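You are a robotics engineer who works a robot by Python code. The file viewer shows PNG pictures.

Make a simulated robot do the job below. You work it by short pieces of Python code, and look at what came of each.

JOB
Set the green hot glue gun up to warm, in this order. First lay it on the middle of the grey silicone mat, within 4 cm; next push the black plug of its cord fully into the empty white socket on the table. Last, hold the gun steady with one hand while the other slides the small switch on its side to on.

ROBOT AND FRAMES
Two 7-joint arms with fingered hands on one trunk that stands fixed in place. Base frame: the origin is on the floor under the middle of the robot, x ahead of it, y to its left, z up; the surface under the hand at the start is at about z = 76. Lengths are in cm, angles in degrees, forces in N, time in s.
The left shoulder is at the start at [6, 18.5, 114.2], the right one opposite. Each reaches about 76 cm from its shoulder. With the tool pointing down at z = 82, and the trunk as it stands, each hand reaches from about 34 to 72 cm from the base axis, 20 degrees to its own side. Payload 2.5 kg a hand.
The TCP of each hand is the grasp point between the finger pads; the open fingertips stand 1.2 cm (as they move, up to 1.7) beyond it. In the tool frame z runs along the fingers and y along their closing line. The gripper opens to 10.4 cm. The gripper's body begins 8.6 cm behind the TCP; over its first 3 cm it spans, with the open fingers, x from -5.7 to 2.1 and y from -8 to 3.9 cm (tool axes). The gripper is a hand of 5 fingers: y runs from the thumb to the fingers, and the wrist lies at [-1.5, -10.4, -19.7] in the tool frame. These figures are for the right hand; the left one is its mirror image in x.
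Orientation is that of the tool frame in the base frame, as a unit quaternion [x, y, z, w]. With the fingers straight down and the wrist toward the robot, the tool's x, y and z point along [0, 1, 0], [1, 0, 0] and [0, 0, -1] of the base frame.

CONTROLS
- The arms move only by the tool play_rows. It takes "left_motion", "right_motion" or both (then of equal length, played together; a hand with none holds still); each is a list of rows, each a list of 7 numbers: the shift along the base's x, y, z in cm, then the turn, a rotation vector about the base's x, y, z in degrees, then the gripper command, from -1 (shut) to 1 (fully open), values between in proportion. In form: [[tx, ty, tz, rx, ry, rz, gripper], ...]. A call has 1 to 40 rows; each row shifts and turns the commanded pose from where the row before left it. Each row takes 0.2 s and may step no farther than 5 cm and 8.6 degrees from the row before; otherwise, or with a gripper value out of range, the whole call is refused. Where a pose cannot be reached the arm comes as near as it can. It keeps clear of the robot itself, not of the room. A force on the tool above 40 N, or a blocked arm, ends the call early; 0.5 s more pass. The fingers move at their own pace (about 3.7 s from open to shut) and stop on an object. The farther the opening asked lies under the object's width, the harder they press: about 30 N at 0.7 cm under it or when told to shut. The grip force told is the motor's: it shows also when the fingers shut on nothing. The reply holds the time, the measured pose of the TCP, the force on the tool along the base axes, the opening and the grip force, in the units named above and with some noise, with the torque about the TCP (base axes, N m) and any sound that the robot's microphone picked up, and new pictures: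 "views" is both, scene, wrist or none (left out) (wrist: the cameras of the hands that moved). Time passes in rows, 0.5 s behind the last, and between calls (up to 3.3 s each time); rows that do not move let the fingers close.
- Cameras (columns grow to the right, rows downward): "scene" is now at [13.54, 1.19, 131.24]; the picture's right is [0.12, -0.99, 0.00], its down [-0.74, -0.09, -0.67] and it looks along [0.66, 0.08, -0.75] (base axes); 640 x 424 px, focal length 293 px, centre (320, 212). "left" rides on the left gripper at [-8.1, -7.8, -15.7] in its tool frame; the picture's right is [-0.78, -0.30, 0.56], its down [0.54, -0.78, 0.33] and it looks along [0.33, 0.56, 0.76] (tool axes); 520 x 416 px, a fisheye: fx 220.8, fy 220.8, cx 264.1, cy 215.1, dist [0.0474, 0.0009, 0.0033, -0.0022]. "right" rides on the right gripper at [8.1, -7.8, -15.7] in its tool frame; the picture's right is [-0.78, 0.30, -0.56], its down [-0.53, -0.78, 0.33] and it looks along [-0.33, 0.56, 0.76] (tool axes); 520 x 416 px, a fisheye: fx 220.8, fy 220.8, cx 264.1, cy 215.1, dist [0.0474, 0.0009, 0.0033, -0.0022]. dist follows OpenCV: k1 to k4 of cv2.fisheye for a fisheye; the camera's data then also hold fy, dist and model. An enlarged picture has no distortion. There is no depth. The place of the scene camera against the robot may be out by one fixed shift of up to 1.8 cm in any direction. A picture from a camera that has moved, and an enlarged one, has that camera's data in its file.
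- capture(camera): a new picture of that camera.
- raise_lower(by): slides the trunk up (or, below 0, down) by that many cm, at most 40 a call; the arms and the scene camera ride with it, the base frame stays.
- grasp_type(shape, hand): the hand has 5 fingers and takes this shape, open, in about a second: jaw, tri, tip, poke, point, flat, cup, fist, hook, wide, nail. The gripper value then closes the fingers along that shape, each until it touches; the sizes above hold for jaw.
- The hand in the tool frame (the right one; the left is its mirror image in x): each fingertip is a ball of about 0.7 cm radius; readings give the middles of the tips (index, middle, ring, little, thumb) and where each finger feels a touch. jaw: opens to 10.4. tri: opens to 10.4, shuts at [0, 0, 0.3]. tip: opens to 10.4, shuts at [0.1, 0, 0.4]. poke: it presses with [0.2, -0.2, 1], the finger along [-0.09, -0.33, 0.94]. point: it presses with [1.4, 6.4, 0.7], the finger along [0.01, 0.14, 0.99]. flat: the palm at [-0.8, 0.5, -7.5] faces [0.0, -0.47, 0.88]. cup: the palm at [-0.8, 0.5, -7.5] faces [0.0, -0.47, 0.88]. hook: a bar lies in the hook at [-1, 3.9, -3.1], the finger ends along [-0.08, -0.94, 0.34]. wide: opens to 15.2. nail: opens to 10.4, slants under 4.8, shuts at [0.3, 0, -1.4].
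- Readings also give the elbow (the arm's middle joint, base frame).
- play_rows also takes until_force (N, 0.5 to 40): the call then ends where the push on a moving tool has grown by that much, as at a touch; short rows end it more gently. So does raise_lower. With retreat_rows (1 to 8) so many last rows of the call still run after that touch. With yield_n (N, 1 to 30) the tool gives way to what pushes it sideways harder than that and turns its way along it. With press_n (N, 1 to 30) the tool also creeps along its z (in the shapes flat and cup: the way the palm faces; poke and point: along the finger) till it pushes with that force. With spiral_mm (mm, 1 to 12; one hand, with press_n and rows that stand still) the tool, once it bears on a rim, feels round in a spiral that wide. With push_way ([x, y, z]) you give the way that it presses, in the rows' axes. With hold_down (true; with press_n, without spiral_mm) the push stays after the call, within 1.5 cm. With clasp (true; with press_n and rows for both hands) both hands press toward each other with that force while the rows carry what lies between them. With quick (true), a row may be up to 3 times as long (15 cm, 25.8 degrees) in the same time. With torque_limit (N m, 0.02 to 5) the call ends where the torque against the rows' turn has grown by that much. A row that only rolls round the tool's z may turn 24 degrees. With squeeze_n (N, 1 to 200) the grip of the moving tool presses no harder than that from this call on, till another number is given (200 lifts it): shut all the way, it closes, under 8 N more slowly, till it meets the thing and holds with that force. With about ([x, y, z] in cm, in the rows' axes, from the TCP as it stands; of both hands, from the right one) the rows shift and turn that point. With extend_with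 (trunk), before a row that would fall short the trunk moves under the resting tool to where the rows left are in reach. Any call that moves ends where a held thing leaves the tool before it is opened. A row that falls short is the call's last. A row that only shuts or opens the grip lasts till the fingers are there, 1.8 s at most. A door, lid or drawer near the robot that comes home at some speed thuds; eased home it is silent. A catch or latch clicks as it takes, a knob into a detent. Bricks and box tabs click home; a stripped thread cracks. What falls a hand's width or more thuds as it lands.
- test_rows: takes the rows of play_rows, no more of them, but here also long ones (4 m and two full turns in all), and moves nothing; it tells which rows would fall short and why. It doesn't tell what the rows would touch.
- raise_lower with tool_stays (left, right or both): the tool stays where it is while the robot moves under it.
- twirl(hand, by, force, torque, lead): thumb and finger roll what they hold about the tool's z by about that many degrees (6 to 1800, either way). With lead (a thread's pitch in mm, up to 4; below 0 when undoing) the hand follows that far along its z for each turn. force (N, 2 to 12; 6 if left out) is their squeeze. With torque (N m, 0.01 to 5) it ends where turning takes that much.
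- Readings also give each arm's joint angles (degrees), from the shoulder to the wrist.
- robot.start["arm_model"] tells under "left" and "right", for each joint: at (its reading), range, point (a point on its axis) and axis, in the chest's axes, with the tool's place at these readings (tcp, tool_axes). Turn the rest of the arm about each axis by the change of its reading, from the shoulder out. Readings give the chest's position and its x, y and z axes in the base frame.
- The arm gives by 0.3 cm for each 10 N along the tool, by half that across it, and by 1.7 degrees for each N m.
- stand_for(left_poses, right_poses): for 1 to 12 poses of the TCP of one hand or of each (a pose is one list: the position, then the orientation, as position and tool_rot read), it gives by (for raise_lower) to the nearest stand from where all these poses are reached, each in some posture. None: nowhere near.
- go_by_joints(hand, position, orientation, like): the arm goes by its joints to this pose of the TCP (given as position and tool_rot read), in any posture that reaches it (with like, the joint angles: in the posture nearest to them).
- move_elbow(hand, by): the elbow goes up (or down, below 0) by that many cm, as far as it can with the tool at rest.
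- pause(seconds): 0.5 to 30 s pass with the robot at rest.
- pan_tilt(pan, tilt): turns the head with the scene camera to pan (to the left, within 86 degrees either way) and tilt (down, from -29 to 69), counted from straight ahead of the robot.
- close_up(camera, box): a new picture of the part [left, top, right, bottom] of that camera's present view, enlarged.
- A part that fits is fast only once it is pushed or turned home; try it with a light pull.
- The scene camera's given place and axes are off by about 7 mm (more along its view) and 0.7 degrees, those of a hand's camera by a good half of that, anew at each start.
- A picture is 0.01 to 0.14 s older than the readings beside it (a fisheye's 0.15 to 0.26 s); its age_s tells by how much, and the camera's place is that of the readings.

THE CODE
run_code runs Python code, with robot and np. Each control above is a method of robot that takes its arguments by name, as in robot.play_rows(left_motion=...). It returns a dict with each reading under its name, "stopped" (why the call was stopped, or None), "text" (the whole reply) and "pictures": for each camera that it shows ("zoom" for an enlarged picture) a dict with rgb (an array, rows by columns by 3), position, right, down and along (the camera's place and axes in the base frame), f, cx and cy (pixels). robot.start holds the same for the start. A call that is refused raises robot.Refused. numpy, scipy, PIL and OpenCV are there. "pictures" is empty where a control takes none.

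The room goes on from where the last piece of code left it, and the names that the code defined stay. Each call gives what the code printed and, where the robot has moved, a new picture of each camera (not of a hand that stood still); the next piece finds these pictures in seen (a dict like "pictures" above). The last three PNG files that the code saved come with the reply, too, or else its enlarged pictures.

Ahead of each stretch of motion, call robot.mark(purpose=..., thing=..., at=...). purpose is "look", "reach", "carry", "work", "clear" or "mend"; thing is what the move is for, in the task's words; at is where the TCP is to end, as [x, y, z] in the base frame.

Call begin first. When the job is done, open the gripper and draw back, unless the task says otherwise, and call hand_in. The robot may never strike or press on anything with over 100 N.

Request:
begin()

```text
The code runs in /workdir/runs/start0.
time_s: 0.0
left_position: [42.7, 31.7, 103.2]
left_tool_rot: [0.706, 0.708, 0.0, 0.0]
left_wrist_force: [0.9, 0.1, 0.4]
left_moment: [0.03, -0.02, 0.0]
left_opening: 10.38
left_gripper_force: 0.1
left_shape: jaw
left_fingertips: [[-0.59, 5.74, 0.37], [1.1, 5.9, 0.45], [2.78, 6.04, -0.01], [4.26, 5.74, -1.89], [0.0, -5.9, 0.15]]
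left_joint angles: [37.3, 59.8, -0.8, 116.6, 62.3, -102.6, 23.8]
left_elbow: [15.7, 41.97, 104.81]
right_position: [52.6, -7.12, 104.94]
right_tool_rot: [0.707, 0.707, 0.0, 0.0]
right_wrist_force: [-0.9, -0.2, -0.6]
right_moment: [-0.02, -0.02, 0.0]
right_opening: 10.36
right_gripper_force: 0.1
right_shape: jaw
right_fingertips: [[0.72, 5.74, 0.36], [-1.07, 5.88, 0.41], [-2.77, 5.81, 0.03], [-4.38, 5.74, -1.94], [0.03, -5.88, 0.17]]
right_joint angles: [90.7, 29.1, -69.2, 94.5, -121.0, 93.3, -121.4]
right_elbow: [30.22, -30.13, 115.25]
trunk travel left (down, up): [-53.7, 40.3]
chest position: [0.04, -0.01, 114.23]
chest axes: [[1.0, 0.0004, 0.0], [-0.0004, 1.0, 0.0], [0.0, 0.0, 1.0]]
head pan, tilt: [7.1, 48.2]
at 0 s; pictures: scene, right, left
```

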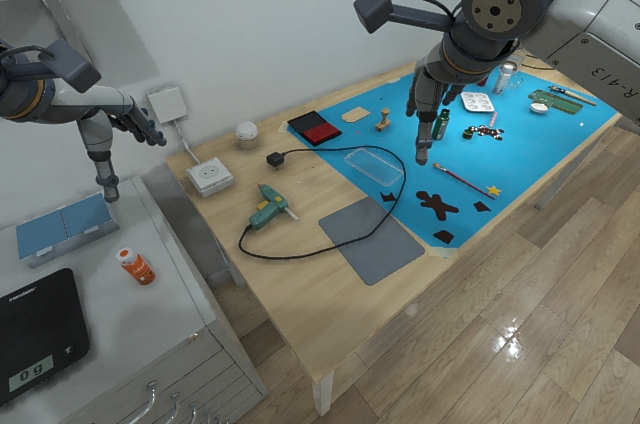

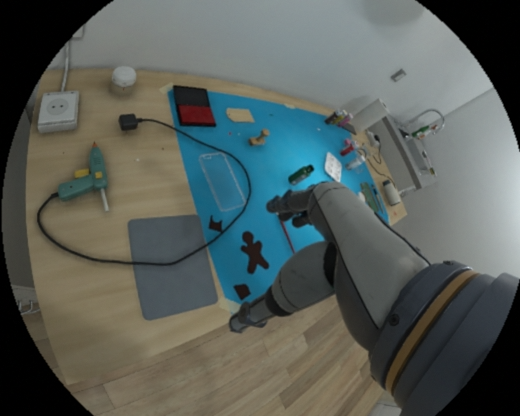

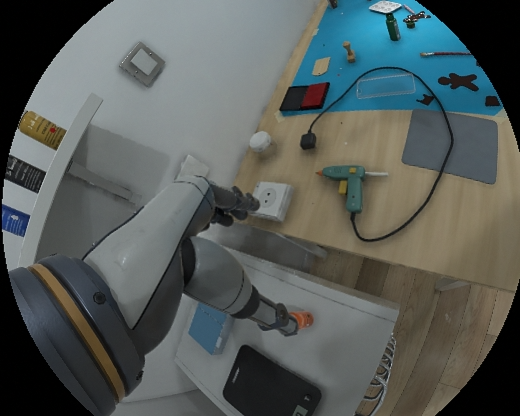

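```python
from PIL import Image
import cv2
print(robot.start.keys())
for k,p in robot.start['pictures'].items():
    print(k,{a:b for a,b in p.items() if a!='rgb'})
print(robot.start['arm_model'])
def save(p,name):
    Image.fromarray(np.asarray(p['rgb']).astype(np.uint8)).save(name)
def zoom(cam,box,name=None):
    r=robot.close_up(camera=cam,box=box)
    p=r['pictures']['zoom']
    if name: save(p,name)
    return p
z1=zoom('scene',[230,170,320,245],'z1.png')
z2=zoom('scene',[175,145,250,205],'z2.png')
z3=zoom('scene',[255,135,315,180],'z3.png')
print({a:b for a,b in z1.items() if a!='rgb'}, z1['rgb'].shape)
```

```text
dict_keys(['stopped', 'text', 'time_s', 'left_position', 'left_tool_rot', 'left_wrist_force', 'left_moment', 'left_opening', 'left_gripper_force', 'left_shape', 'left_fingertips', 'left_joint angles', 'left_elbow', 'right_position', 'right_tool_rot', 'right_wrist_force', 'right_moment', 'right_opening', 'right_gripper_force', 'right_shape', 'right_fingertips', 'right_joint angles', 'right_elbow', 'trunk travel left (down, up)', 'chest position', 'chest axes', 'head pan, tilt', 'pictures', 'arm_model'])
scene {'position': array([ 13.54,   1.19, 131.24]), 'right': array([ 0.1232, -0.9924,  0.    ]), 'down': array([-0.7394, -0.0918, -0.667 ]), 'along': array([ 0.6619,  0.0822, -0.7451]), 'f': 292.9, 'cx': 320.0, 'cy': 212.0, 'age_s': 0.127}
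right {'position': array([ 44.81,   0.92, 120.5 ]), 'right': array([ 0.299 , -0.7758,  0.5558]), 'down': array([-0.7756, -0.5368, -0.3321]), 'along': array([ 0.5559, -0.3317, -0.7622]), 'f': 220.8, 'cx': 264.1, 'cy': 215.1, 'fy': 220.8, 'dist': array([ 0.0474,  0.0009,  0.0033, -0.0022]), 'model': 'fisheye', 'age_s': 0.186}
left {'position': array([ 34.85,  23.5 , 118.82]), 'right': array([-0.295 , -0.7761, -0.5574]), 'down': array([-0.7771,  0.5343, -0.3326]), 'along': array([ 0.556 ,  0.3351, -0.7607]), 'f': 220.8, 'cx': 264.1, 'cy': 215.1, 'fy': 220.8, 'dist': array([ 0.0474,  0.0009,  0.0033, -0.0022]), 'model': 'fisheye', 'age_s': 0.191}
{'left': {'at': [37.27, 59.84, -0.82, 116.56, 62.34, -102.57, 23.78], 'range': [[-66.0, 170.0], [-23.0, 147.0], [-147.0, 147.0], [2.0, 144.0], [-164.0, 164.0], [-115.0, 115.0], [-172.0, 172.0]], 'point': [[6.0, 12.62, 0.0], [6.0, 18.5, 0.0], [8.47, 25.5, -3.24], [15.82, 41.83, -9.6], [21.93, 40.1, -3.87], [32.23, 33.15, 8.72], [35.54, 33.15, 4.32]], 'axis': [[0.0, -1.0, 0.0], [0.7958, 0.0, 0.6056], [-0.3043, -0.8646, 0.3998], [0.5122, -0.5024, -0.6966], [-0.5824, 0.393, -0.7116], [-0.3214, -0.9154, -0.2426], [-0.6021, -0.0002, 0.7984]], 'slides': [False, False, False, False, False, False, False], 'tcp': [42.68, 31.65, -11.0], 'tool_axes': [[-0.0006, 1.0, -0.0002], [1.0, 0.0006, 0.0004], [0.0004, -0.0002, -1.0]]}, 'right': {'at': [90.72, 29.09, -69.18, 94.53, -120.96, 93.31, -121.39], 'range': [[-66.0, 170.0], [-23.0, 147.0], [-147.0, 147.0], [2.0, 144.0], [-164.0, 164.0], [-115.0, 115.0], [-172.0, 172.0]], 'point': [[6.0, -12.62, 0.0], [6.0, -18.5, 0.0], [13.08, -22.44, 0.09], [30.49, -30.0, 1.02], [35.46, -23.74, 4.09], [42.17, -8.67, 10.43], [45.48, -8.66, 6.04]], 'axis': [[0.0, -1.0, 0.0], [0.0126, 0.0, -0.9999], [0.8738, -0.4862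, 0.011], [-0.1845, -0.3105, 0.9325], [0.3796, 0.8526, 0.3591], [-0.6825, 0.5201, -0.5135], [0.6016, 0.0008, -0.7988]], 'slides': [False, False, False, False, False, False, False], 'tcp': [52.61, -7.15, -9.29], 'tool_axes': [[-0.0012, 1.0, 0.0001], [1.0, 0.0012, -0.0002], [-0.0002, 0.0001, -1.0]]}}
{'position': array([ 13.54,   1.19, 131.24]), 'right': array([ 0.1232, -0.9924,  0.    ]), 'down': array([-0.7394, -0.0918, -0.667 ]), 'along': array([ 0.6619,  0.0822, -0.7451]), 'f': 1656.1, 'cx': 574.4, 'cy': 237.4, 'age_s': 0.127} (424, 640, 3)
at 0 s; pictures: z1.png, z2.png, z3.png
```

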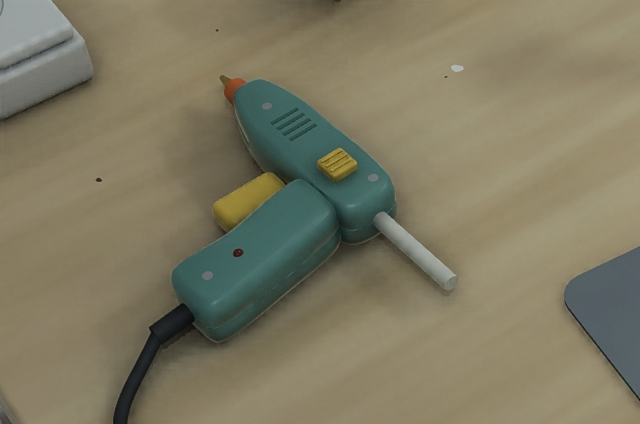

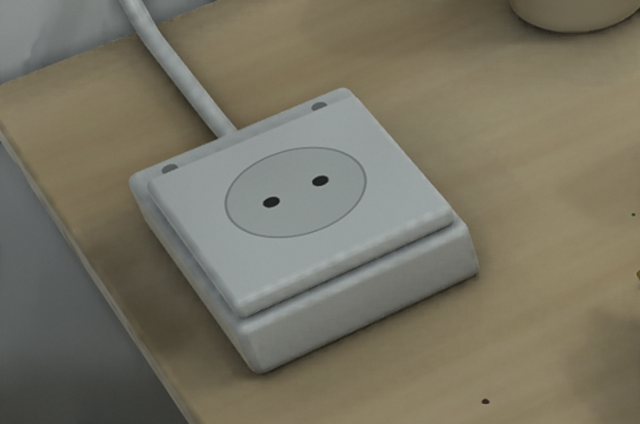

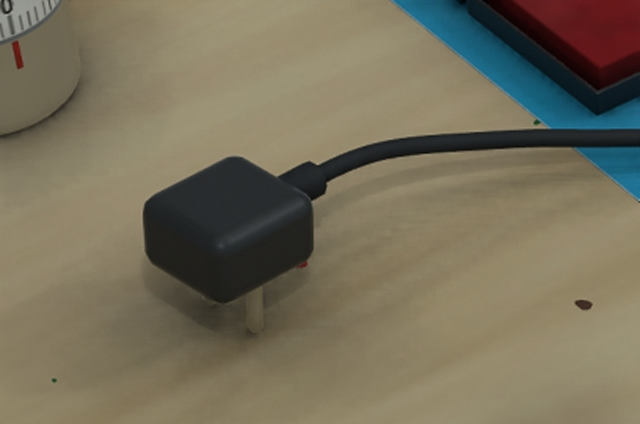

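```python
zr1=zoom('right',[45,130,135,220],'z1.png')
zr2=zoom('right',[25,75,105,145],'z2.png')
zr3=zoom('right',[103,100,160,142],'z3.png')
print({a:b for a,b in zr1.items() if a!='rgb'}, zr1['rgb'].shape)
```

```text
{'position': array([ 44.81,   0.92, 120.5 ]), 'right': array([ 0.299 , -0.7758,  0.5558]), 'down': array([-0.7756, -0.5368, -0.3321]), 'along': array([ 0.5559, -0.3317, -0.7622]), 'f': 614.9, 'cx': 918.8, 'cy': 428.6, 'age_s': 0.186} (520, 520, 3)
at 0 s; pictures: z1.png, z2.png, z3.png
```

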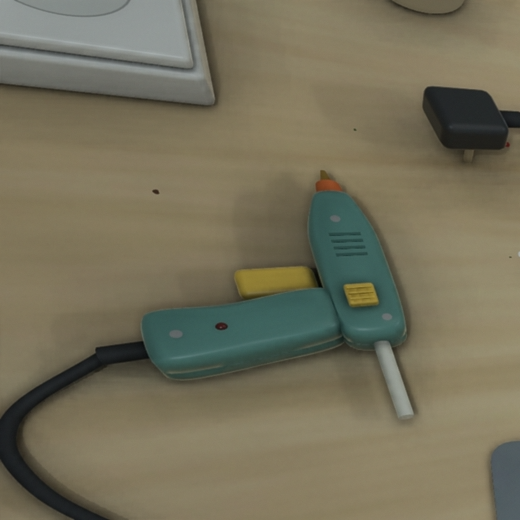

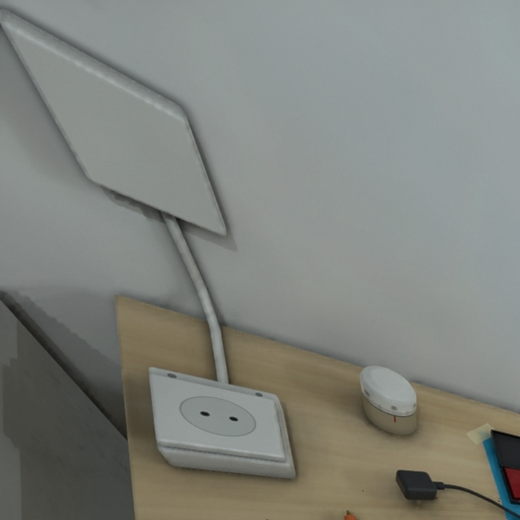

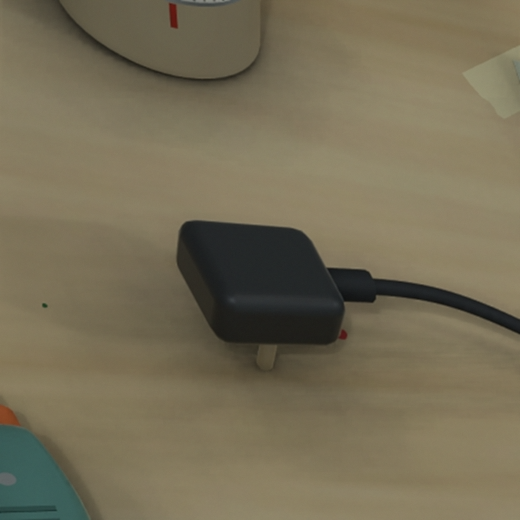

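```python
zl1=zoom('left',[305,150,395,222],'z1.png')
zl2=zoom('left',[238,170,308,226],'z2.png')
zl3=zoom('left',[285,122,335,160],'z3.png')
print({a:b for a,b in zl1.items() if a!='rgb'}, zl1['rgb'].shape)
```

```text
{'position': array([ 34.85,  23.5 , 118.82]), 'right': array([-0.295 , -0.7761, -0.5574]), 'down': array([-0.7771,  0.5343, -0.3326]), 'along': array([ 0.556 ,  0.3351, -0.7607]), 'f': 1057.1, 'cx': -198.2, 'cy': 419.9, 'age_s': 0.191} (520, 520, 3)
at 0 s; pictures: z1.png, z2.png, z3.png
```

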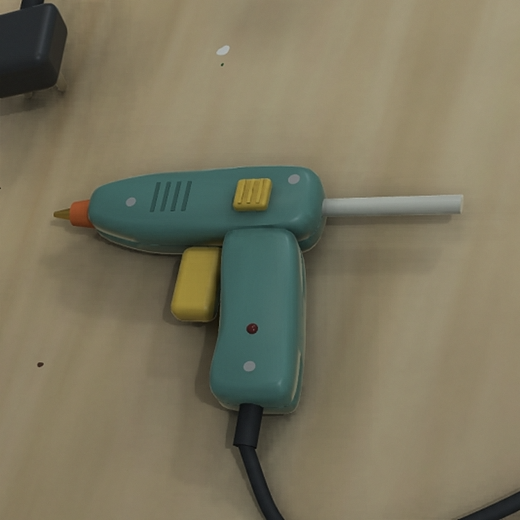

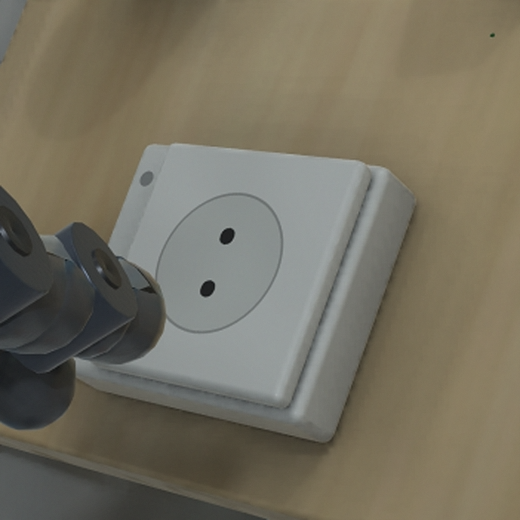

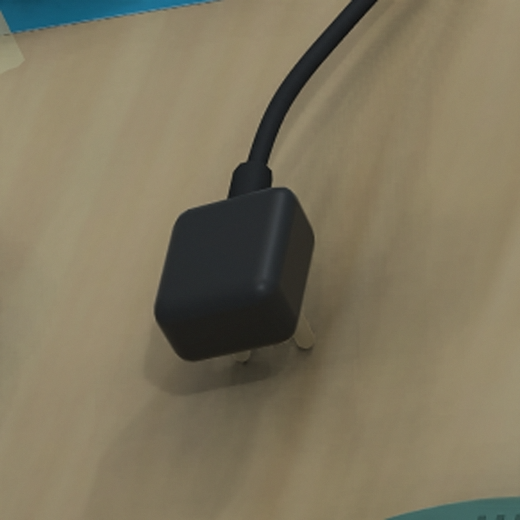

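```python
from scipy.spatial.transform import Rotation as Rot
np.set_printoptions(precision=2,suppress=True,linewidth=150)
def ray(p,uv):
    u,v=uv
    if p.get('model')=='fisheye':
        K=np.array([[p['f'],0,p['cx']],[0,p['fy'],p['cy']],[0,0,1.]])
        x,y=cv2.fisheye.undistortPoints(np.array([[[u,v]]],float),K,np.array(p['dist'],float))[0,0]
    else:
        x,y=(u-p['cx'])/p['f'],(v-p['cy'])/p['f']
    d=np.array(p['along'])+x*np.array(p['right'])+y*np.array(p['down'])
    return np.array(p['position'],float),d/np.linalg.norm(d)
def proj(p,X):
    d=np.array(X,float)-p['position']
    c=np.array([d@p['right'],d@p['down'],d@p['along']])
    if p.get('model')=='fisheye':
        r=np.hypot(c[0],c[1]); th=np.arctan2(r,c[2]); k=p['dist']
        td=th*(1+k[0]*th**2+k[1]*th**4+k[2]*th**6+k[3]*th**8)
        return np.array([p['cx']+p['f']*td*c[0]/r,p['cy']+p['fy']*td*c[1]/r])
    return np.array([p['cx']+p['f']*c[0]/c[2],p['cy']+p['f']*c[1]/c[2]])
def onz(p,uv,z):
    o,d=ray(p,uv); return o+d*(z-o[2])/d[2]
def tri(*obs):
    A=np.zeros((3,3));b=np.zeros(3);rs=[]
    for p,uv in obs:
        o,d=ray(p,uv);M=np.eye(3)-np.outer(d,d);A+=M;b+=M@o;rs.append((o,M))
    X=np.linalg.solve(A,b)
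    return X,np.array([np.linalg.norm(M@(X-o)) for o,M in rs])
pts={
'screw_front':[(z1,(267,106)),(zr1,(335.5,218.5)),(zl1,(131,202))],
'screw_back':[(z1,(373.5,177.5)),(zr1,(386.5,317)),(zl1,(293.5,179.5))],
'screw_handle':[(z1,(207.5,275)),(zr1,(175.5,334)),(zl1,(249,366.5))],
'led':[(z1,(238,252.5)),(zr1,(221.5,326)),(zl1,(252,328.5))],
'switch':[(z1,(337,161)),(zr1,(361,292)),(zl1,(251,193))],
'nozzle':[(z1,(222,76)),(zr1,(323,170)),(zl1,(54,215))],
'stick':[(z1,(451,283)),(zr1,(405,415)),(zl1,(462,204))],
'speck':[(z1,(99,180)),(zr1,(156,191.5)),(zl1,(40,364.5))],
'speck2':[(z3,(54,380)),(zr3,(45,305)),(zl2,(492.5,35))],
'holeL':[(z2,(271,202.5)),(zr2,(204.5,413.5)),(zl2,(207.5,288.5))],
'holeR':[(z2,(320,181)),(zr2,(234.5,419)),(zl2,(227.5,236))],
'pin':[(z3,(256,331)),(zr3,(265,368)),(zl3,(307,347))],
}
for k,o in pts.items():
    print(k,*tri(*o),'| hands only',*tri(*o[1:]))
S=robot.start['pictures']
```

```text
screw_front [64.12 21.92 79.4 ] [1.29 0.58 1.06] | hands only [64.73 22.65 77.19] [0.13 0.13]
screw_back [60.55 16.44 79.3 ] [1.28 0.51 1.06] | hands only [60.93 16.97 77.26] [0.12 0.12]
screw_handle [54.51 21.91 79.27] [1.07 0.51 0.98] | hands only [54.76 22.59 77.12] [0.12 0.12]
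led [55.86 21.02 79.24] [1.1  0.5  0.99] | hands only [56.14 21.67 77.13] [0.11 0.11]
switch [60.88 18.03 79.75] [1.27 0.49 1.07] | hands only [61.3  18.61 77.67] [0.08 0.08]
nozzle [66.94 24.95 78.21] [1.36 0.6  1.12] | hands only [67.73 25.86 75.8 ] [0.11 0.11]
stick [56.43 12.48 77.92] [1.19 0.33 1.  ] | hands only [56.59 12.88 76.12] [0.02 0.02]
speck [61.17 29.13 76.92] [1.14 0.61 1.02] | hands only [61.8  30.19 74.41] [0.14 0.14]
speck2 [71.25 26.56 77.04] [1.41 0.66 1.12] | hands only [72.23 27.53 74.55] [0.14 0.14]
holeL [66.53 38.01 80.58] [1.22 0.76 0.99] | hands only [67.49 39.51 78.08] [0.19 0.19]
holeR [67.96 36.73 80.46] [1.27 0.76 1.01] | hands only [68.97 38.16 77.96] [0.18 0.18]
pin [74.21 21.35 76.83] [1.56 0.67 1.18] | hands only [75.2  22.14 74.41] [0.14 0.14]
at 0 s; pictures: none, as the robot has not moved
```

```python
def projN(p,X):
    d=X-p['position']
    c=np.stack([d@p['right'],d@p['down'],d@p['along']],-1)
    if p.get('model')=='fisheye':
        r=np.hypot(c[...,0],c[...,1])+1e-9; th=np.arctan2(r,c[...,2]); k=p['dist']
        td=th*(1+k[0]*th**2+k[1]*th**4+k[2]*th**6+k[3]*th**8)
        return np.stack([p['cx']+p['f']*td*c[...,0]/r,p['cy']+p['fy']*td*c[...,1]/r],-1)
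    uv=np.stack([p['cx']+p['f']*c[...,0]/c[...,2],p['cy']+p['f']*c[...,1]/c[...,2]],-1)
    uv[c[...,2]<=0]=-1e4
    return uv
def topdown(p,xr,yr,z,s,grid=0):
    xs=np.arange(xr[1],xr[0],-1/s); ys=np.arange(yr[1],yr[0],-1/s)
    X=np.stack(list(np.meshgrid(xs,ys,indexing='ij'))+[np.full((len(xs),len(ys)),z)],-1)
    uv=projN(p,X).astype(np.float32)
    im=cv2.remap(np.asarray(p['rgb']).astype(np.uint8),uv[...,0]-0.5,uv[...,1]-0.5,cv2.INTER_CUBIC)
    if grid:
        ov=im.copy()
        for x in np.arange(np.ceil(xr[0]/grid)*grid,xr[1],grid):
            v=int(round((xr[1]-x)*s)); cv2.line(ov,(0,v),(im.shape[1],v),(255,255,255),1)
        for y in np.arange(np.ceil(yr[0]/grid)*grid,yr[1],grid):
            u=int(round((yr[1]-y)*s)); cv2.line(ov,(u,0),(u,im.shape[0]),(255,255,255),1)
        im=cv2.addWeighted(im,0.75,ov,0.25,0)
        for x in np.arange(np.ceil(xr[0]/grid)*grid,xr[1],grid):
            v=int(round((xr[1]-x)*s)); cv2.putText(im,'%g'%x,(2,v-2),0,0.4,(255,255,0),1)
        for y in np.arange(np.ceil(yr[0]/grid)*grid,yr[1],grid):
            u=int(round((yr[1]-y)*s)); cv2.putText(im,'%g'%y,(u+2,12),0,0.4,(255,255,0),1)
    return im
zs=zoom('scene',[160,100,480,312])
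Image.fromarray(topdown(zs,(30,95),(-25,55),76,12,5)).save('z1.png')
zsw=zoom('scene',[265,190,295,210],'z2.png')
zsw2=zoom('left',[346,161,366,181],'z3.png')
```

```text
at 0 s; pictures: z1.png, z2.png, z3.png
```

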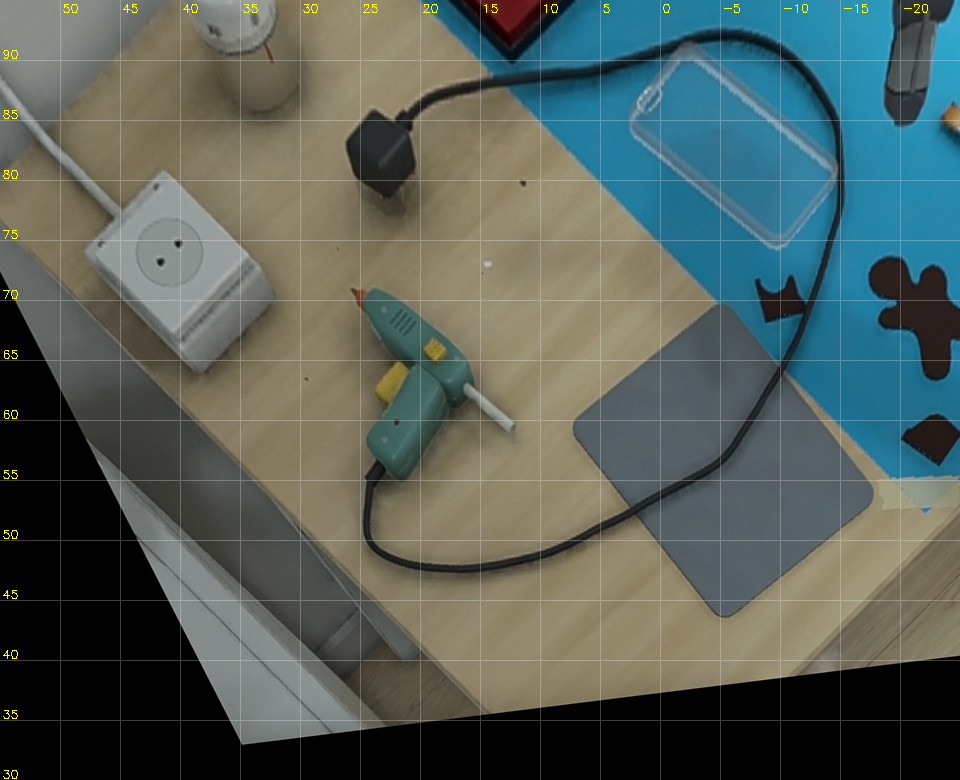

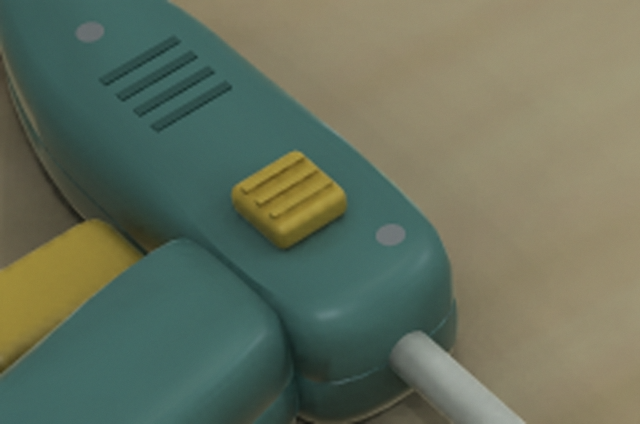

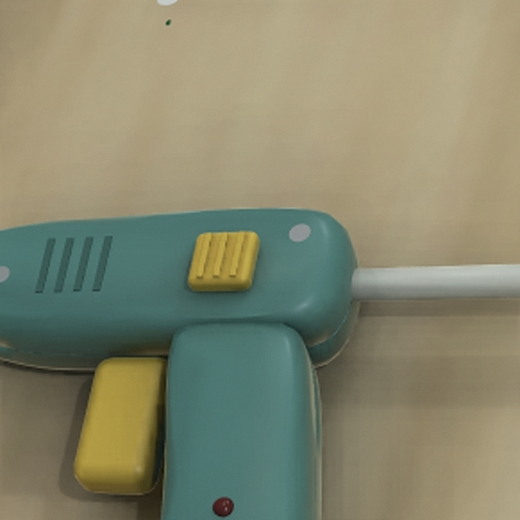

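```python
def zoom_at(cam,X,half,cur=None,name=None):
    cur=cur or robot.capture(camera=cam)['pictures'][cam]
    u,v=proj(cur,X); H,W=cur['rgb'].shape[:2]
    hw=half*(1.5 if cam=='scene' else 1)
    return zoom(cam,[float(max(0,u-hw)),float(max(0,v-half)),float(min(W,u+hw)),float(min(H,v+half))],name)
feat={'mat1':(59.5,7.3),'mat2':(43.6,-5.3),'mat3':(54,-17.7),'mat4':(69.8,-4.8),'scrap':(70,-10),'ginger':(69,-21.5),'scrap2':(58.5,-22.5),'white':(73,14.4),'brown':(79.8,11.4),'speck':(63.5,29.5)}
rows=[];FZ={}
for k,(x,y) in feat.items():
    row=[]
    for cam in ['scene','right','left']:
        z=zoom_at(cam,(x-1,y,76),16,S[cam]);FZ[k,cam]=z
        row.append(topdown(z,(x-5,x+3),(y-4,y+4),76,20))
    rows.append(np.vstack(row))
Image.fromarray(np.hstack(rows)).save('z1.png')
```

```text
at 0 s; pictures: z1.png
```

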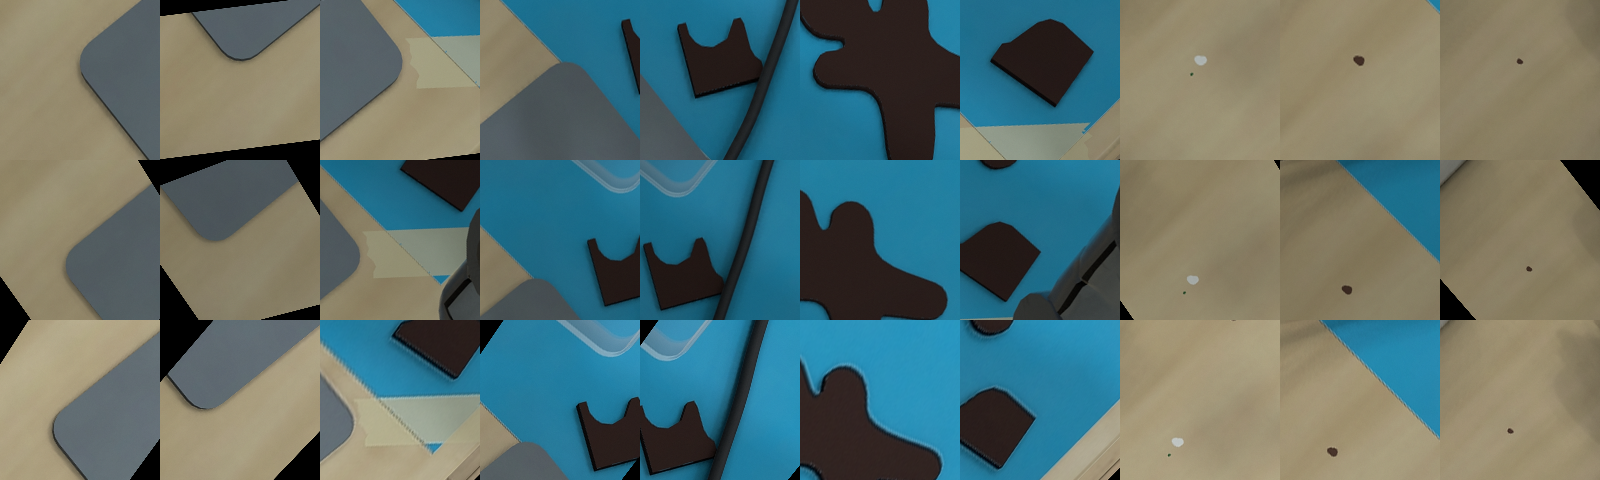

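```python
from scipy.optimize import least_squares
tl={'mat1':[(80.5,63),(66,106),(54,109)],'mat2':[(81,59),(55,81),(46,88)],'mat3':[(82,61),(40,96),(33,101)],'mat4':[(86,62),(56,118),(46,122)],
'scrap':[(55,95),(19,149),(13,153)],'scrap2':[(95,104),(46,140),(40,147)],'white':[(80.5,60),(72.5,120),(57.5,122)],'brown':[(79,60.5),(67,129.5),(52.5,131.5)]}
OBS=[]  # (name,cam,pic,uv,sigma_cm)
cams=['scene','right','left']
for k,o in pts.items():
    for cam,(p,uv) in zip(cams,o):
        OBS.append((k,cam,p,uv,0.1 if k in('switch','nozzle','stick','pin') else 0.05))
for k,o in tl.items():
    x,y=feat[k]
    for cam,(u,v) in zip(cams,o):
        X=np.array([x+3-v/20,y+4-u/20,76.]);p=FZ[k,cam]
        OBS.append((k,cam,p,tuple(proj(p,X)),0.05 if k in('white','brown') else 0.1))
ONT={'speck':0,'speck2':0,'white':0,'brown':0,'mat1':.25,'mat2':.25,'mat3':.25,'mat4':.25,'scrap':.3,'scrap2':.3}
def corr(p,c):
    q=dict(p);Rm=np.stack([p['right'],p['down'],p['along']],1)
    q['position']=np.array(p['position'])+Rm@c[:3]
    R2=Rm@Rot.from_rotvec(np.radians(c[3:6])).as_matrix()
    q['right'],q['down'],q['along']=R2.T
    return q
def BA(OBS,ztab=(76,1.0),extra=None,verbose=True):
    names=sorted({o[0] for o in OBS})
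    X0=[tri(*[(o[2],o[3]) for o in OBS if o[0]==n])[0] for n in names]
    def res(v):
        C={c:v[6*i:6*i+6] for i,c in enumerate(cams)};zt=v[18];P=dict(zip(names,v[19:].reshape(-1,3)))
        r=[]
        for n,cam,p,uv,s in OBS:
            o,d=ray(corr(p,C[cam]),uv);e=P[n]-o;r+=list((e-d*(e@d))/s)
        for n,h in ONT.items():
            if n in P: r.append((P[n][2]-zt-h)/0.08)
        r+=list(C['scene']/np.array([1.1,1.1,1.3,.5,.5,.5]))
        for c in('right','left'): r+=list(C[c]/np.array([.25,.25,.35,.28,.28,.28]))
        r.append((zt-ztab[0])/ztab[1])
        if extra: r+=list(extra(P,zt))
        return np.array(r)
    s=least_squares(res,np.r_[np.zeros(18),76,np.ravel(X0)])
    cov=np.linalg.inv(s.jac.T@s.jac);sd=np.sqrt(np.diag(cov))
    v=s.x;C={c:v[6*i:6*i+6] for i,c in enumerate(cams)};P=dict(zip(names,v[19:].reshape(-1,3)))
    if verbose:
        print('cost',2*s.cost,'n',len(OBS),'zt',v[18],sd[18])
        for i,c in enumerate(cams): print(c,C[c],sd[6*i:6*i+6])
        for i,n in enumerate(names): print(n,P[n],sd[19+3*i:22+3*i])
    return C,P,v[18]
C,P,ZT=BA(OBS)
# fingertips overlay
def tips(r,h):
    Rm=Rot.from_quat(r[h+'_tool_rot']);return Rm.apply(np.array(r[h+'_fingertips']))+np.array(r[h+'_position'])
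ims=[]
for cam,h,i in [('scene','left',4),('scene','left',0),('scene','right',4),('left','left',4),('left','left',0),('right','right',4)]:
    T=tips(robot.start,h);z=zoom_at(cam,T[i],30,S[cam]);im=np.ascontiguousarray(z['rgb']).astype(np.uint8).copy()
    for q,col in((z,(255,0,0)),(corr(z,C[cam]),(0,255,0))):
        for X in T:
            u,v=proj(q,X);rr=0.7*q['f']/((X-q['position'])@q['along'])
            cv2.circle(im,(int(u),int(v)),int(rr),col,1)
    ims.append(cv2.resize(im,(int(im.shape[1]*400/im.shape[0]),400)))
Image.fromarray(np.hstack(ims[:3])).save('z1.png');Image.fromarray(np.hstack(ims[3:])).save('z2.png')
```

```text
cost 14.72366110783497 n 60 zt 75.19484203733361 0.628530979884436
scene [-0.59  1.01  1.75 -0.65 -0.56  0.05] [0.3  0.33 0.39 0.22 0.22 0.17]
right [ 0.08 -0.14 -0.4  -0.06  0.02  0.16] [0.23 0.2  0.25 0.2  0.21 0.19]
left [ 0.16 -0.    0.08  0.12 -0.07 -0.11] [0.21 0.22 0.24 0.2  0.18 0.18]
brown [77.15 12.47 75.19] [0.6  0.25 0.63]
holeL [67.21 39.22 78.74] [0.49 0.44 0.6 ]
holeR [68.68 37.9  78.63] [0.51 0.43 0.6 ]
led [55.96 21.63 77.83] [0.35 0.25 0.59]
mat1 [57.42  8.31 75.44] [0.37 0.23 0.63]
mat2 [42.4  -3.98 75.45] [0.26 0.31 0.63]
mat3 [ 52.26 -15.89  75.45] [0.33 0.44 0.63]
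mat4 [67.27 -3.56 75.44] [0.48 0.32 0.63]
nozzle [67.47 25.75 76.48] [0.5  0.31 0.65]
pin [74.93 22.08 75.04] [0.6  0.29 0.68]
scrap [65.84 -7.04 75.5 ] [0.47 0.35 0.63]
scrap2 [ 54.52 -21.09  75.49] [0.35 0.5  0.63]
screw_back [60.74 16.99 77.86] [0.39 0.23 0.59]
screw_front [64.49 22.6  77.82] [0.44 0.27 0.6 ]
screw_handle [54.58 22.53 77.88] [0.33 0.26 0.59]
speck [61.55 30.01 75.19] [0.41 0.34 0.63]
speck2 [71.95 27.43 75.19] [0.54 0.32 0.63]
stick [56.46 12.95 76.61] [0.36 0.23 0.63]
switch [61.1  18.61 78.29] [0.41 0.25 0.61]
white [70.66 15.27 75.2 ] [0.51 0.24 0.63]
at 0 s; pictures: z1.png, z2.png
```

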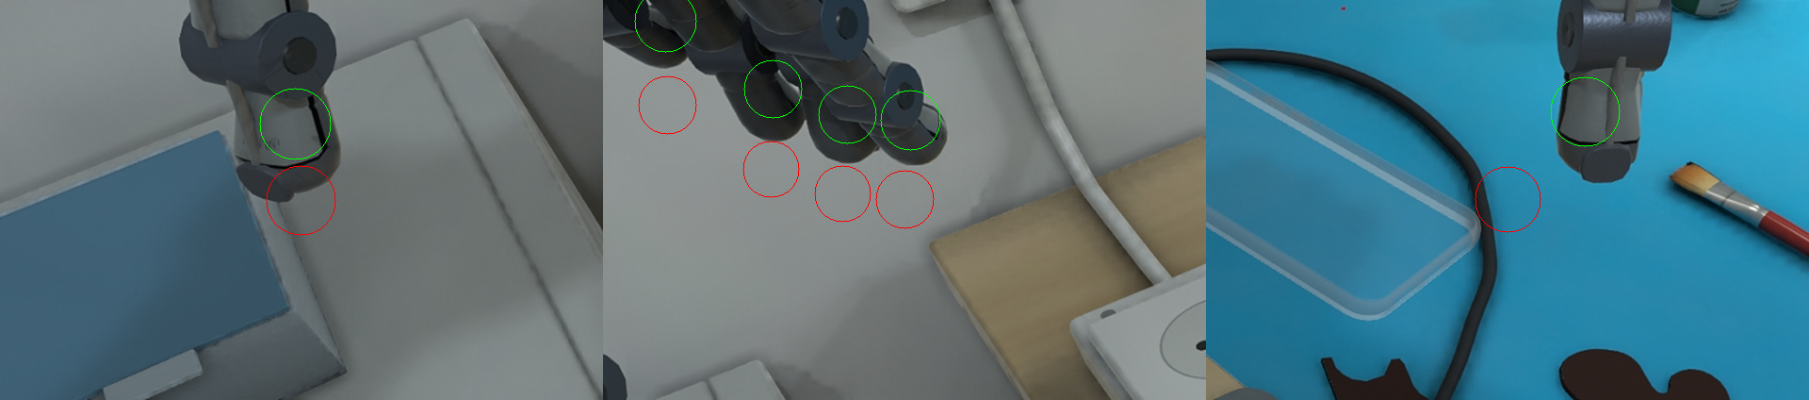

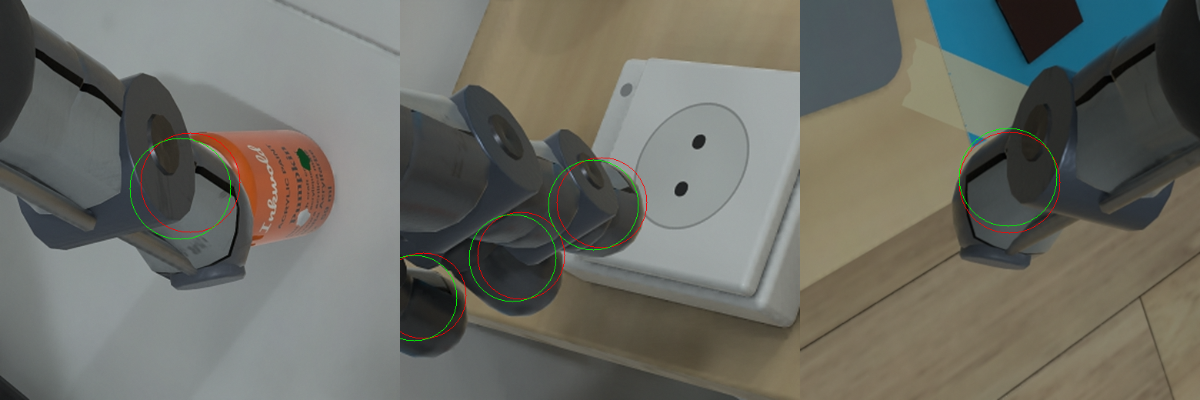

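```python
zc1=zoom('scene',[325,135,430,210],'z1.png')
zc2=zoom('right',[180,140,270,240],'z2.png')
zc3=zoom('left',[345,50,450,125],'z3.png')
```

```text
at 0 s; pictures: z1.png, z2.png, z3.png
```

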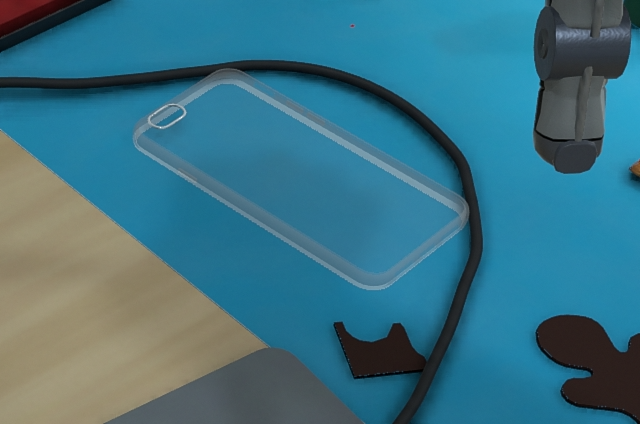

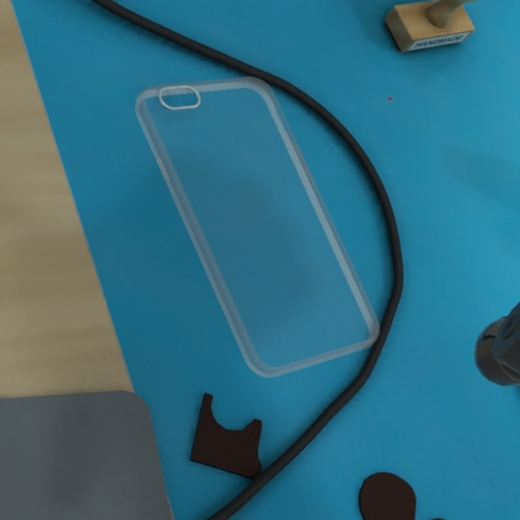

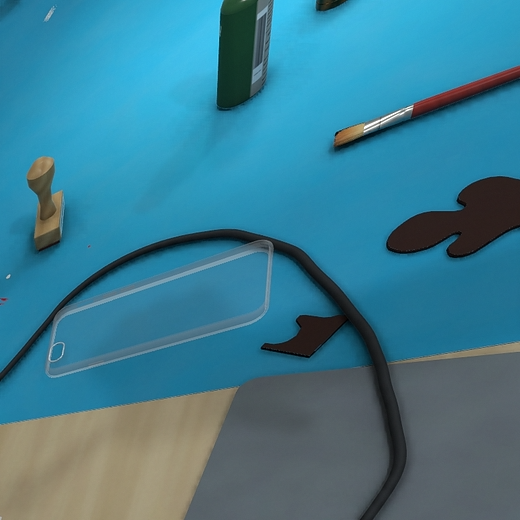

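```python
zrA=zoom('right',[130,90,300,330])
a=topdown(corr(zrA,C['right']),(35,95),(-25,30),ZT+0.3,12,5)
b=topdown(corr(zs,C['scene']),(35,95),(-25,50),ZT+0.3,12,5)
Image.fromarray(np.hstack([b,a])).save('z1.png')
# plug silhouette fit
def big(p,k=2):
    return cv2.resize(np.asarray(p['rgb']).astype(np.uint8),None,fx=k,fy=k,interpolation=cv2.INTER_CUBIC)
def bright(im,g=0.55): return (255*(im/255.)**g).astype(np.uint8)
def crop(p,b,k=3): 
    return cv2.resize(np.asarray(p['rgb']).astype(np.uint8)[b[1]:b[3],b[0]:b[2]],None,fx=k,fy=k,interpolation=cv2.INTER_CUBIC)
Image.fromarray(bright(np.hstack([crop(z3,(120,120,360,360),2),crop(zr3,(160,160,400,400),2),crop(zl3,(120,140,360,380),2)]))).save('z2.png')
```

```text
at 0 s; pictures: z1.png, z2.png
```

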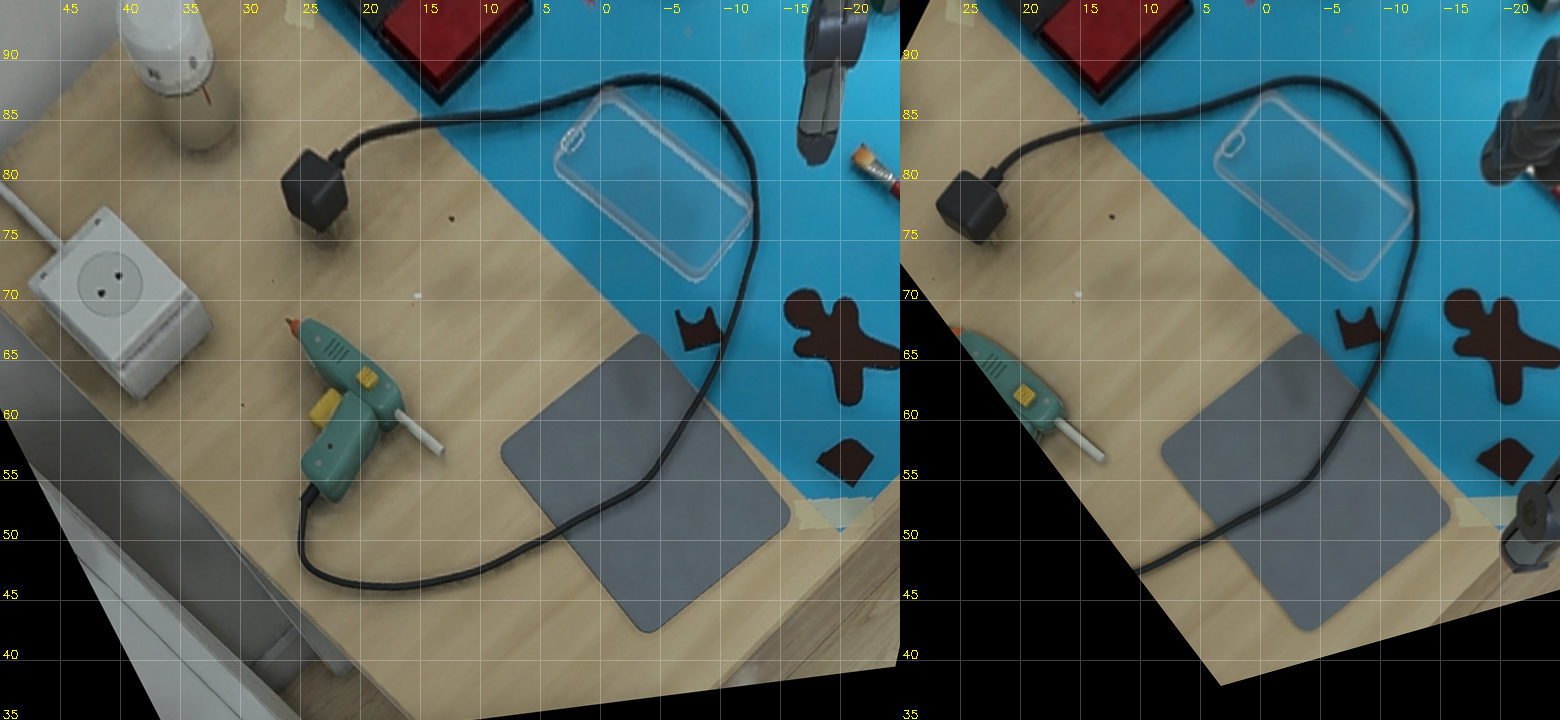

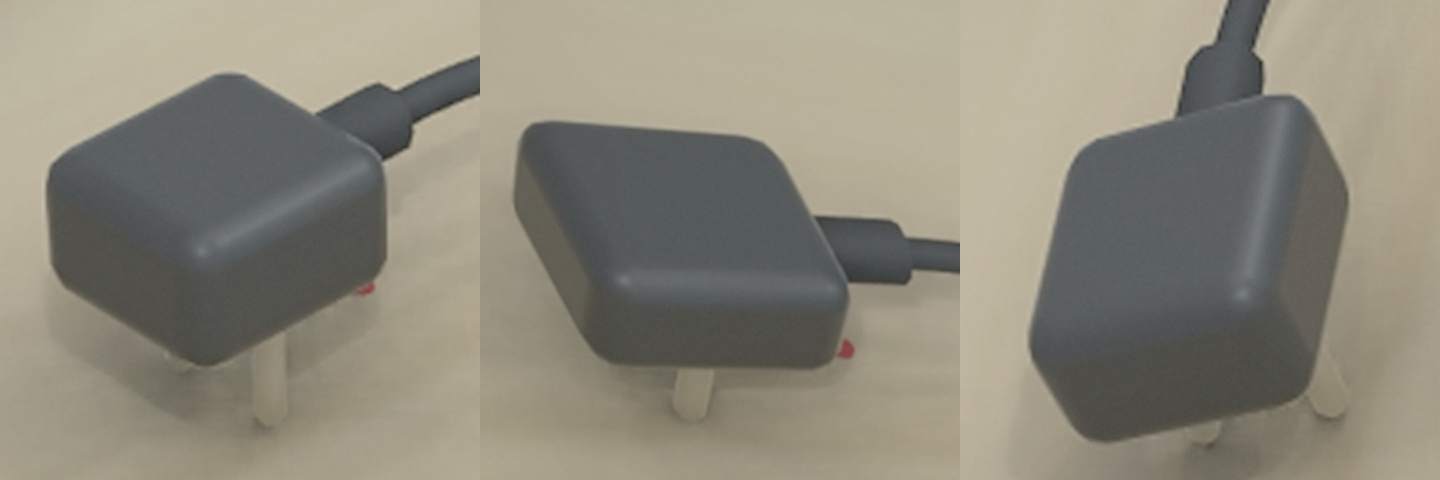

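```python
def darkcontour(p,seed,thr,openk=0):
    im=np.asarray(p['rgb']).astype(np.uint8)
    g=cv2.GaussianBlur(im[...,0],(3,3),0);m=(g<thr).astype(np.uint8)
    m=cv2.morphologyEx(m,cv2.MORPH_CLOSE,np.ones((5,5),np.uint8))
    n,lab=cv2.connectedComponents(m);m=(lab==lab[seed[1],seed[0]]).astype(np.uint8)
    cs,_=cv2.findContours(m,cv2.RETR_EXTERNAL,cv2.CHAIN_APPROX_NONE);return max(cs,key=len)[:,0,:]+0.5
def raybox(o,D,c,Rm,half,rad):
    ol=Rm.T@(o-c);Dl=D@Rm;t0=-(Dl@ol)
    lo=t0-4;hi=t0+4
    def f(t):
        q=np.abs(ol+Dl*t[:,None])-(half-rad)
        return np.linalg.norm(np.maximum(q,0),axis=1)+np.minimum(q.max(1),0)-rad
    for _ in range(40):
        a=lo+(hi-lo)/3;b=hi-(hi-lo)/3;m=f(a)<f(b);hi=np.where(m,b,hi);lo=np.where(m,lo,a)
    return f((lo+hi)/2)
c1=darkcontour(z3,(220,200),75);c1=c1[(c1[:,0]<316)&~((c1[:,0]>272)&(c1[:,1]<205))&~((c1[:,0]>292)&(c1[:,1]>255))&(c1[:,1]<304)&~((c1[:,0]>240)&(c1[:,0]<268)&(c1[:,1]>270))]
c2=darkcontour(zr3,(260,260),70);c2=c2[(c2[:,0]<347)&~((c2[:,0]>324)&(c2[:,1]<305))&~((c2[:,0]>335)&(c2[:,1]>325))]
c3=darkcontour(zl3,(220,260),80);c3=c3[(c3[:,1]>186)&~((c3[:,0]>224)&(c3[:,0]<276)&(c3[:,1]<204))]
V=[(corr(z3,C['scene']),c1[::4]),(corr(zr3,C['right']),c2[::4]),(corr(zl3,C['left']),c3[::4])]
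VD=[(p['position'],np.array([ray(p,uv)[1] for uv in c])) for p,c in V]
def res(v):
    Rm=Rot.from_euler('ZYX',v[3:6],degrees=True).as_matrix()
    offs=[np.zeros(3),v[10:13],v[13:16]]
    return np.r_[np.concatenate([raybox(o+f,D,v[:3],Rm,v[6:9],v[9]) for (o,D),f in zip(VD,offs)]),v[10:]*0.5]
s=least_squares(res,np.r_[75.5,23,78.2,-38,0,0,1.8,1.8,1.1,0.4,np.zeros(6)],loss='soft_l1',f_scale=0.03,diff_step=None,x_scale=1,jac='3-point')
print(s.x,np.std(s.fun))
print('pin2',tri((V[0][0],(211,302)),(V[2][0],(241,356))),'pin1',tri((V[0][0],(255,326)),(V[1][0],(266,362)),(V[2][0],(305,340))))
print('relief end',tri((V[0][0],(320,177)),(V[1][0],(371,286)),(V[2][0],(254,168))))
Image.fromarray(np.hstack([topdown(corr(z1,C['scene']),(50,70),(11,28),ZT+2.2,35,2),topdown(corr(zl1,C['left']),(50,70),(11,28),ZT+2.2,35,2),topdown(corr(zr1,C['right']),(50,70),(11,28),ZT+2.2,35,2)])).save('z1.png')
AM=robot.start['arm_model']
def fk(h,q,chest_z=114.23):
    m=AM[h];Rm=np.eye(3);t=np.zeros(3);ptsj=[]
    for i in range(7):
        p=np.array(m['point'][i]);a=np.array(m['axis'][i]);a=a/np.linalg.norm(a)
        ptsj.append(Rm@p+t+[0,0,chest_z])
        Ri=Rot.from_rotvec(a*np.radians(q[i]-m['at'][i])).as_matrix()
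        t=t+Rm@(p-Ri@p);Rm=Rm@Ri
    return Rm@np.array(m['tcp'])+t+[0,0,chest_z],Rm@np.array(m['tool_axes']).T,np.array(ptsj)
def ik(h,pos,Rm,q0,chest_z=114.23,w=0.002):
    rg=np.array(AM[h]['range']);q0=np.clip(np.array(q0,float),rg[:,0]+2.01,rg[:,1]-2.01)
    def r(q):
        p,R_,_=fk(h,q,chest_z);return np.r_[p-pos,Rot.from_matrix(R_@Rm.T).as_rotvec()*25,w*(q-q0)]
    s=least_squares(r,q0,bounds=(rg[:,0]+2,rg[:,1]-2));return s.x,np.linalg.norm(s.fun[:6])
R0=np.array([[0,1,0],[1,0,0],[0,0,-1.]]).T
def ori(yaw,pitch=0,roll=0):
    # yaw of closing line; pitch: fingers tipped forward; roll>0: wrist leans to the left of the closing line
    return (Rot.from_euler('z',yaw,degrees=True)*Rot.from_euler('x',-roll,degrees=True)*Rot.from_euler('y',-pitch,degrees=True)).as_matrix()@R0
print(ori(0,0,30)@[1.5,-10.4,-19.7],ori(0,30,0)@[1.5,-10.4,-19.7])
# cabinet top height, bottle
cs,cl=corr(S['scene'],C['scene']),corr(S['left'],C['left'])
print('cab corner',tri((cs,(207,326)),(cl,(399,305))))
print('table corner',onz(cs,(316,381),ZT),'far',onz(cs,(166,158),ZT))
```

```text
[ 68.33  20.2   84.2  -32.32   3.27   6.11   1.57   1.39   0.97  -4.22  -2.81   0.73  -0.11  -0.25  -2.65  -0.78] 0.1525070395204858
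pin2 (array([76.06, 23.71, 75.11]), array([0.02, 0.02])) pin1 (array([74.95, 22.07, 75.28]), array([0.03, 0.03, 0.02]))
relief end (array([78.47, 20.6 , 78.25]), array([0.06, 0.04, 0.06]))
[-10.4   11.15  16.31] [-18.86   1.5   11.86]
cab corner (array([32.61, 25.42, 72.75]), array([1.58, 1.58]))
table corner [24.36  4.29 75.19] far [76.16 56.1  75.19]
at 0 s; pictures: z1.png
```

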